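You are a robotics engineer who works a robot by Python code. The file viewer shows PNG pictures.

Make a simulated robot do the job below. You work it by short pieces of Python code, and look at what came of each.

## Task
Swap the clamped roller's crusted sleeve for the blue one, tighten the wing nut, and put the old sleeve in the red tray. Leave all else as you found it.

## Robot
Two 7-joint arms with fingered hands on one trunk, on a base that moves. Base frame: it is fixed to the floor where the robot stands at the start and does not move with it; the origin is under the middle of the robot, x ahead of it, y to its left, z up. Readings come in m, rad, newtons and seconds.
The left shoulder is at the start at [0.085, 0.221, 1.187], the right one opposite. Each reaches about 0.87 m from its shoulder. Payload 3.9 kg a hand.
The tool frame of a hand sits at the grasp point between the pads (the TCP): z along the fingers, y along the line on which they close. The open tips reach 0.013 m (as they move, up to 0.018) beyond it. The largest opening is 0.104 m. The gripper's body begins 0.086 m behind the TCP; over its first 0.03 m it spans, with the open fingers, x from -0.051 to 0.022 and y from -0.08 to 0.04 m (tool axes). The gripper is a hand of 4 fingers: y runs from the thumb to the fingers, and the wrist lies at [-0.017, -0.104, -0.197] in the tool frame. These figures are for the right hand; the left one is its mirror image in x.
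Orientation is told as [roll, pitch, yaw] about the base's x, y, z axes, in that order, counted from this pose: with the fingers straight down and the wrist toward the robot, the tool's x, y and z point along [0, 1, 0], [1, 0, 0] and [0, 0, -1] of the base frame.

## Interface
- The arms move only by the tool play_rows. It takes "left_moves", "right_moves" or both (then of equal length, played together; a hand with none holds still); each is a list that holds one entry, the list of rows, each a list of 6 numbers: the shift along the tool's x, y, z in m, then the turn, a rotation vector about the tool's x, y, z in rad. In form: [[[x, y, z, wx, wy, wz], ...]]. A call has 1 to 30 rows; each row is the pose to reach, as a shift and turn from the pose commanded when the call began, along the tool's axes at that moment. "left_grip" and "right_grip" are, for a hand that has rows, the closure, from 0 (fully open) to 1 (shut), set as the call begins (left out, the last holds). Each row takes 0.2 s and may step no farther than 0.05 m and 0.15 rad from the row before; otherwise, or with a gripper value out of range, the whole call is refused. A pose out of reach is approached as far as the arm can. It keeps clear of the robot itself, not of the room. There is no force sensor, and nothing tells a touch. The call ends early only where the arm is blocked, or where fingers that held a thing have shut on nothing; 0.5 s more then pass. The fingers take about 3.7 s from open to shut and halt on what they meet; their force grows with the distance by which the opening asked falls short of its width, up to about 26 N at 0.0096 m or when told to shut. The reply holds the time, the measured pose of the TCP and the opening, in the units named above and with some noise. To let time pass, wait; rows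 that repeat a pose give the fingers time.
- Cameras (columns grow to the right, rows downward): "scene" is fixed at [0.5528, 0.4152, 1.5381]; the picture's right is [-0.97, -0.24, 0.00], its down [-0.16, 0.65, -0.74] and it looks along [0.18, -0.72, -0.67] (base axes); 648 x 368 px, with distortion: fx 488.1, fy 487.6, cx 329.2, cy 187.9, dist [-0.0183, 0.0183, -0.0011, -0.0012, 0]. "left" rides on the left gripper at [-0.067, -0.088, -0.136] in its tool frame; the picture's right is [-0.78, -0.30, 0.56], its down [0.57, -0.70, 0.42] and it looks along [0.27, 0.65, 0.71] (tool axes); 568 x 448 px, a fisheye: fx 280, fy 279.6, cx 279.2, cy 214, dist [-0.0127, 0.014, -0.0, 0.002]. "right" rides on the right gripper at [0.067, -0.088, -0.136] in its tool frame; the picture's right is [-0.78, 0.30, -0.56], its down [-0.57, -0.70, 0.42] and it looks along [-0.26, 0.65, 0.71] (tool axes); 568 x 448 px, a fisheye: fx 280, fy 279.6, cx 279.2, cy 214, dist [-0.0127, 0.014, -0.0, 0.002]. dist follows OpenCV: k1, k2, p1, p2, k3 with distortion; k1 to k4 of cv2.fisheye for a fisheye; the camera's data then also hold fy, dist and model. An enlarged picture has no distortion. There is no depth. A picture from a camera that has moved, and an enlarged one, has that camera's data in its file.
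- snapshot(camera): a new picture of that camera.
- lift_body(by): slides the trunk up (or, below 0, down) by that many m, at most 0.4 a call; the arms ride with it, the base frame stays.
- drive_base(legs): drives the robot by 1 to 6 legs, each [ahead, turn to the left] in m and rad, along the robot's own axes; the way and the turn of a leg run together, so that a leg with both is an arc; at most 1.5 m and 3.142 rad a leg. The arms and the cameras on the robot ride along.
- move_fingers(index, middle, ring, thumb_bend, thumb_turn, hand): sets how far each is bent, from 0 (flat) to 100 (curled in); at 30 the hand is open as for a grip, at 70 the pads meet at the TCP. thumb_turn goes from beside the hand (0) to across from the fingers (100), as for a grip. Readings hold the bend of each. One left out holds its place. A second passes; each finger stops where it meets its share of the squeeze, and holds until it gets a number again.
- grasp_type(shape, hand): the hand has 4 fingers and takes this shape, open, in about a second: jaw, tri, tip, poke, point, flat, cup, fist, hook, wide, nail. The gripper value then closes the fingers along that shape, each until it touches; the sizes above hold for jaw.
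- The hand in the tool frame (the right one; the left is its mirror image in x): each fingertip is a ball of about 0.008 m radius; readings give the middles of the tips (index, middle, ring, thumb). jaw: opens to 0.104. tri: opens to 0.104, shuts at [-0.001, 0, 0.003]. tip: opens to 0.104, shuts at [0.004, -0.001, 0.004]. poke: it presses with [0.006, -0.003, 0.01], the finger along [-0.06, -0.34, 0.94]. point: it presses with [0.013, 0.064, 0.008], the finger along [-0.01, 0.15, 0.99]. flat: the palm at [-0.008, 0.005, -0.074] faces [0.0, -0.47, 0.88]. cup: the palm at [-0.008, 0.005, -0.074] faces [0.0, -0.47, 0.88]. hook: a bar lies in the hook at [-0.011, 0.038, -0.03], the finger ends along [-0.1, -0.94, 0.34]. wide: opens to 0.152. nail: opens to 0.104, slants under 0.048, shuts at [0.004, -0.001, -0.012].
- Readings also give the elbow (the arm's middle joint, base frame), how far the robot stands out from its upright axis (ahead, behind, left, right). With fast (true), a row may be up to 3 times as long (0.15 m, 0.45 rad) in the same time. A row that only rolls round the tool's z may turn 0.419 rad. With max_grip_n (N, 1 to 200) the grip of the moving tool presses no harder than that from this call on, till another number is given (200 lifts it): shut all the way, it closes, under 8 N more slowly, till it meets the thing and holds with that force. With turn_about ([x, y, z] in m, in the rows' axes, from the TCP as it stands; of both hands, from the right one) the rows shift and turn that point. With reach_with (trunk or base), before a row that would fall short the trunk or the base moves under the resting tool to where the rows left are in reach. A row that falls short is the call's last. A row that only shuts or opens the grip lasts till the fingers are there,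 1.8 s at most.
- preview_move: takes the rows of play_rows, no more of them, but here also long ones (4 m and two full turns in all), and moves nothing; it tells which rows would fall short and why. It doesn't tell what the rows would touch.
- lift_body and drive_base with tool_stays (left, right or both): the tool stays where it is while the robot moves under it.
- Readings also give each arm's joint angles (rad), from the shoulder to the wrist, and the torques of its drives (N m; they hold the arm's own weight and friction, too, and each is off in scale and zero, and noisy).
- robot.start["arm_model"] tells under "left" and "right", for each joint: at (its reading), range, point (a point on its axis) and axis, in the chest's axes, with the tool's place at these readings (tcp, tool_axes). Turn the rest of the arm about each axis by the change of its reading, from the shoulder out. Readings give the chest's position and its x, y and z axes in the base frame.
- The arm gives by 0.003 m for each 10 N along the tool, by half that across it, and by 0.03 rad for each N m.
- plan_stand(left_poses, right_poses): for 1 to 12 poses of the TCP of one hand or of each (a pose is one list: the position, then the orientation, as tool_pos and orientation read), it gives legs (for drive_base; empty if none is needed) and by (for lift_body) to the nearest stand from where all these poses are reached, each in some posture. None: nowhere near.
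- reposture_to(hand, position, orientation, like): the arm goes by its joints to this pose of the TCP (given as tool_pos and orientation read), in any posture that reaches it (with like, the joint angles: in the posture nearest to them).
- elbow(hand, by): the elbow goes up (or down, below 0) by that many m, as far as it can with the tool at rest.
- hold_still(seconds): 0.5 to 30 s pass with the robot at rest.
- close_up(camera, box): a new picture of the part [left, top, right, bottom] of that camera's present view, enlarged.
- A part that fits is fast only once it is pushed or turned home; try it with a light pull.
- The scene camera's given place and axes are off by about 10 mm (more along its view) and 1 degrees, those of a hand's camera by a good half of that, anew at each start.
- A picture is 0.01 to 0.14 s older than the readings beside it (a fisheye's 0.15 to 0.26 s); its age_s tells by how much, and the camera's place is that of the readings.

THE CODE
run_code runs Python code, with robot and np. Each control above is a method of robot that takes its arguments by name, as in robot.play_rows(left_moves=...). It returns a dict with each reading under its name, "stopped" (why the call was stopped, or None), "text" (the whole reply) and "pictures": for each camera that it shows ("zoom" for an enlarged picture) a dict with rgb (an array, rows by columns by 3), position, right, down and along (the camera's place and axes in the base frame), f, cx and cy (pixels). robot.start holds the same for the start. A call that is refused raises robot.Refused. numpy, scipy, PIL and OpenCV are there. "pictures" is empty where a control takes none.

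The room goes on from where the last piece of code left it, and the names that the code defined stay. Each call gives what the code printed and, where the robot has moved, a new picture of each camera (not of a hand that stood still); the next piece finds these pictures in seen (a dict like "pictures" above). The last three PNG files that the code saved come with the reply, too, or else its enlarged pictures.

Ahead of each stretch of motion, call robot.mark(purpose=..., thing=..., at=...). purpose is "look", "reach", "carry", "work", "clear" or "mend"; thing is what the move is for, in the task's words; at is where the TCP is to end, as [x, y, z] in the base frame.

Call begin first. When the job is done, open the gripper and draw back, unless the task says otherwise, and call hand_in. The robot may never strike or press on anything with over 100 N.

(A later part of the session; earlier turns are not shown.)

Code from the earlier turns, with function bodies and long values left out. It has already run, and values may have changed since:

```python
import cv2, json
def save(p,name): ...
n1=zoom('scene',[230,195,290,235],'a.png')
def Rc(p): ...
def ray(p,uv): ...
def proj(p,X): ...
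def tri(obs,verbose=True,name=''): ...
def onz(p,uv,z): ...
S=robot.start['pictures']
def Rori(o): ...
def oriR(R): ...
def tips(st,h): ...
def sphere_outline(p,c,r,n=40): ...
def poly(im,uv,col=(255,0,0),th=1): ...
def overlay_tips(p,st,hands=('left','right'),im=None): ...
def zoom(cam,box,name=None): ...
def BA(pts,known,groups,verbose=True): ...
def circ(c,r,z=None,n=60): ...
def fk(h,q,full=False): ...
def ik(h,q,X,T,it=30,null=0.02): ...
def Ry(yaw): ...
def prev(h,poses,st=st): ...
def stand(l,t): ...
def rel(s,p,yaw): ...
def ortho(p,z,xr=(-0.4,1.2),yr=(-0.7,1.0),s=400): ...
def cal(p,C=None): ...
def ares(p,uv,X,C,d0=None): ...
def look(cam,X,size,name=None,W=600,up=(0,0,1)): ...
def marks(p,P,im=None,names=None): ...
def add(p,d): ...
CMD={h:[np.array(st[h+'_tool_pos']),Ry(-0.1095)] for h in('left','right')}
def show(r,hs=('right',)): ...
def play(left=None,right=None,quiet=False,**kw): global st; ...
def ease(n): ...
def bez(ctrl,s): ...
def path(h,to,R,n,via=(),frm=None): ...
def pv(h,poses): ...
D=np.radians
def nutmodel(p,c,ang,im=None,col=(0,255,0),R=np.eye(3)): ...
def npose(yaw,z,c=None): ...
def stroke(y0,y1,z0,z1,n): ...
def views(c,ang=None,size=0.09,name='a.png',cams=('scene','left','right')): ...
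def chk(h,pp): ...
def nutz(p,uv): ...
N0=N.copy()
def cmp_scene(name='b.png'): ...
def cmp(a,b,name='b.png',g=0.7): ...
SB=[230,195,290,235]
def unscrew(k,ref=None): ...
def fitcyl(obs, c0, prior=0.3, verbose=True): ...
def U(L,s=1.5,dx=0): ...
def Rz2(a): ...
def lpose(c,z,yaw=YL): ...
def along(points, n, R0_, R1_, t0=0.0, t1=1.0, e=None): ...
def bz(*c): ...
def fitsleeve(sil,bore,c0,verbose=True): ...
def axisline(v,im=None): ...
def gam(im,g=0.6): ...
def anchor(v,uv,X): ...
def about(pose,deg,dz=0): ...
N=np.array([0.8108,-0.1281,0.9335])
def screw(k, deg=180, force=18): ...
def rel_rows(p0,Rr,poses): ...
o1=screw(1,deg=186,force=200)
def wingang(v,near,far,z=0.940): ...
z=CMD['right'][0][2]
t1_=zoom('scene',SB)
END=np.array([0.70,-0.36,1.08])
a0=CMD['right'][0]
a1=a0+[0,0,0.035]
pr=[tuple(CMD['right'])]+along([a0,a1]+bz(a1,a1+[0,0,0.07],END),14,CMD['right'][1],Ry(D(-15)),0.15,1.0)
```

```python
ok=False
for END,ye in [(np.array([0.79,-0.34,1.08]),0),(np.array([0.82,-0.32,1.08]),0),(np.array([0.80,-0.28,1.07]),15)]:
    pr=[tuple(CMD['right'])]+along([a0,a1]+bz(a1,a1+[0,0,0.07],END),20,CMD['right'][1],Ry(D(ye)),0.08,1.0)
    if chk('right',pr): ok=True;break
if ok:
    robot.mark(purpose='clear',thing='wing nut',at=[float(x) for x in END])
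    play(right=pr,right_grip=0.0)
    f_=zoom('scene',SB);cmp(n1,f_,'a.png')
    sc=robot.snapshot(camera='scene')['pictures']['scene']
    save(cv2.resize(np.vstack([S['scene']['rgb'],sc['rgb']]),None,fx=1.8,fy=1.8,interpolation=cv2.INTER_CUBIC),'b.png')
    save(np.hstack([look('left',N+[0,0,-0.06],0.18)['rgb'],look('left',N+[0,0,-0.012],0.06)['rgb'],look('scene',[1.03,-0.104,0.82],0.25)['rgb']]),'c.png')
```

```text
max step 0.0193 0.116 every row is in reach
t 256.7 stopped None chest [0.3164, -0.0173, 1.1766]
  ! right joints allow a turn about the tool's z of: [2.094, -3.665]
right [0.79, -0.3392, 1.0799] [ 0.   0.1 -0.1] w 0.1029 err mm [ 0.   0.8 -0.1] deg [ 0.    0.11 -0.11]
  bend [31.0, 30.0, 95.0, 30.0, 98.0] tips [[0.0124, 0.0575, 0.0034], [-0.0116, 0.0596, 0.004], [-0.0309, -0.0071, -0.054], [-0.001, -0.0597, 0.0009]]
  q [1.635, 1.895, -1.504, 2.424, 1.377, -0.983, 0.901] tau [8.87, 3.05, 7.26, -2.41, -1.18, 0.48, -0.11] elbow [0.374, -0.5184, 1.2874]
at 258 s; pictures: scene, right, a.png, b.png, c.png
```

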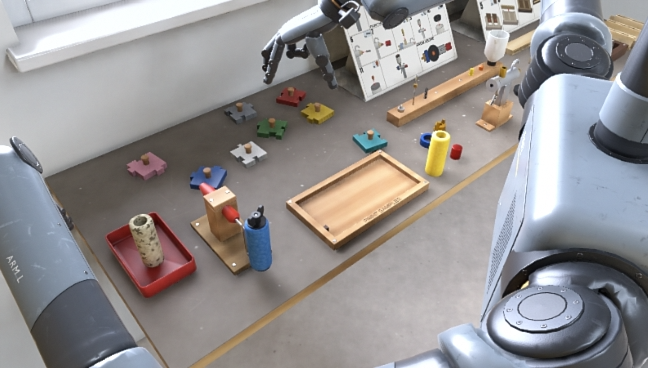

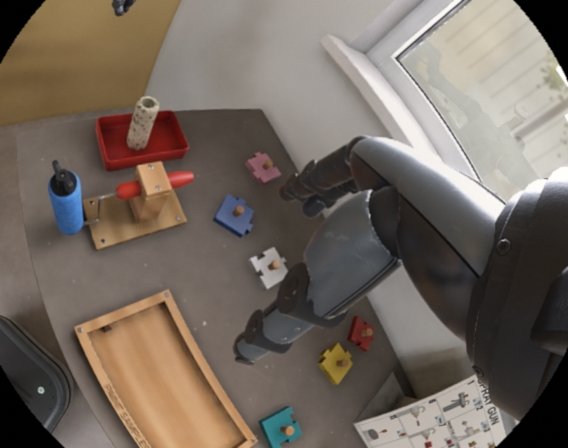

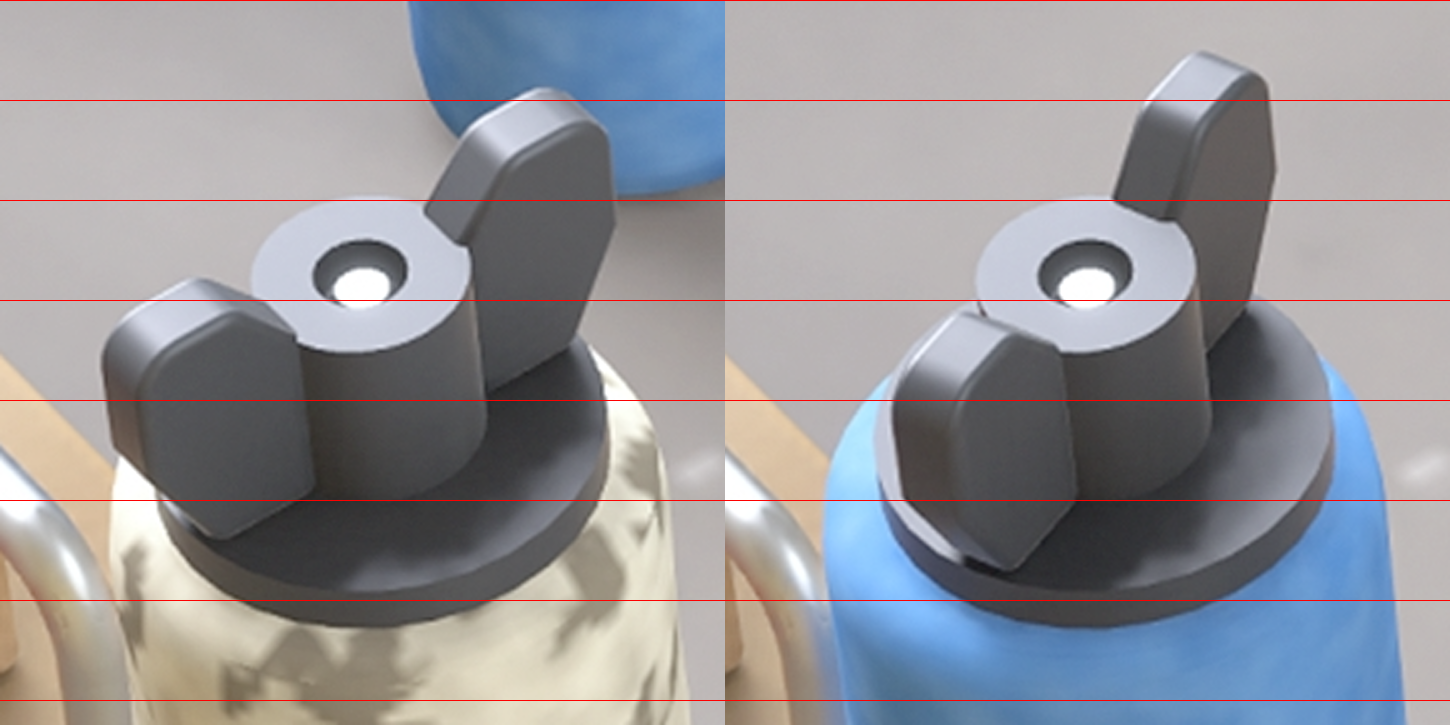

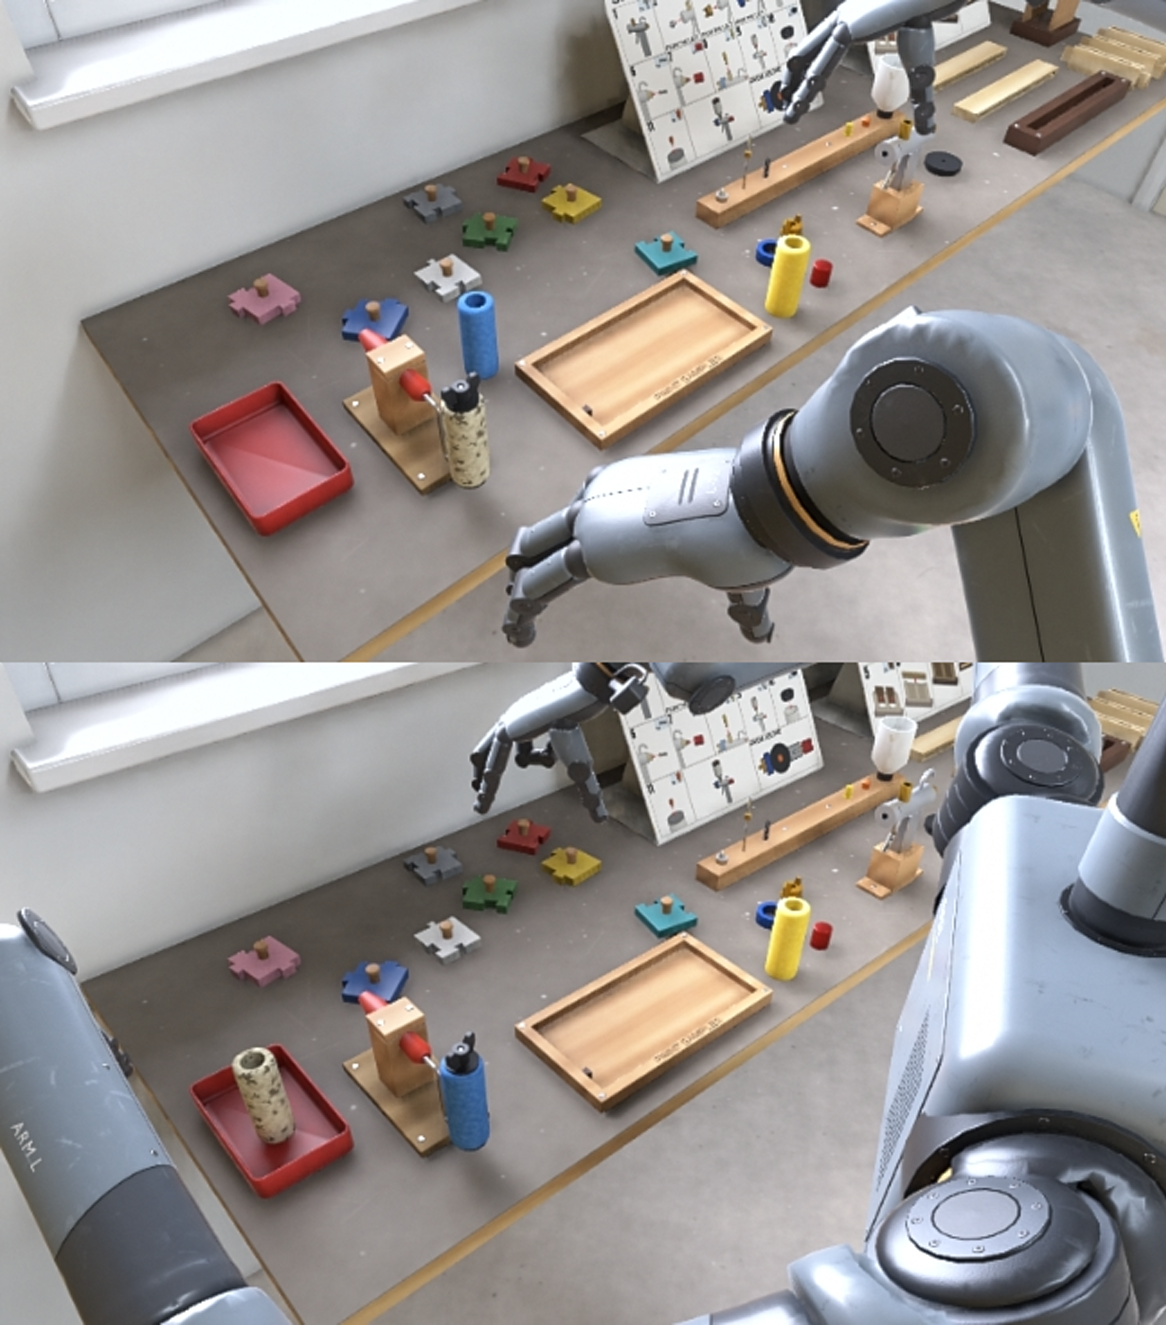

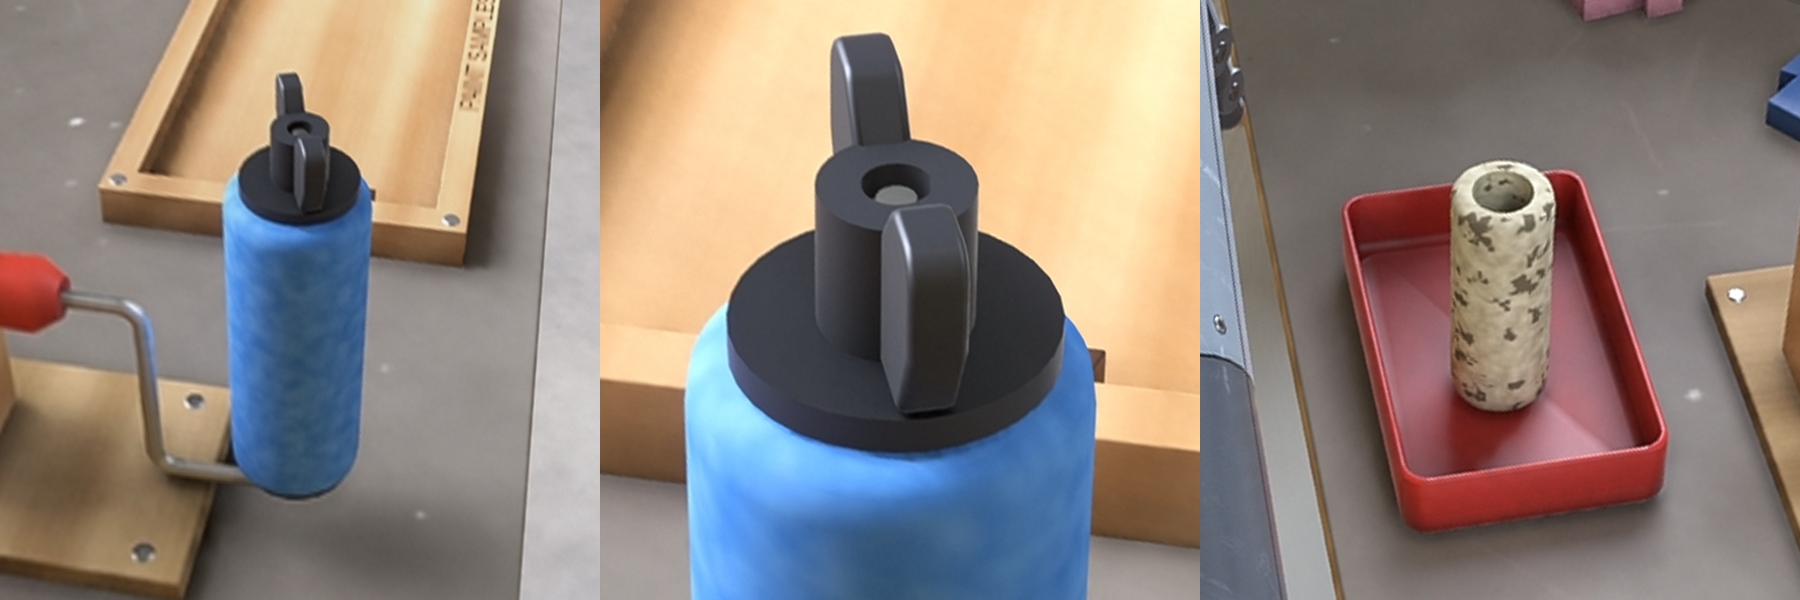

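Request:
hand_in()

```text
Handed in.
```

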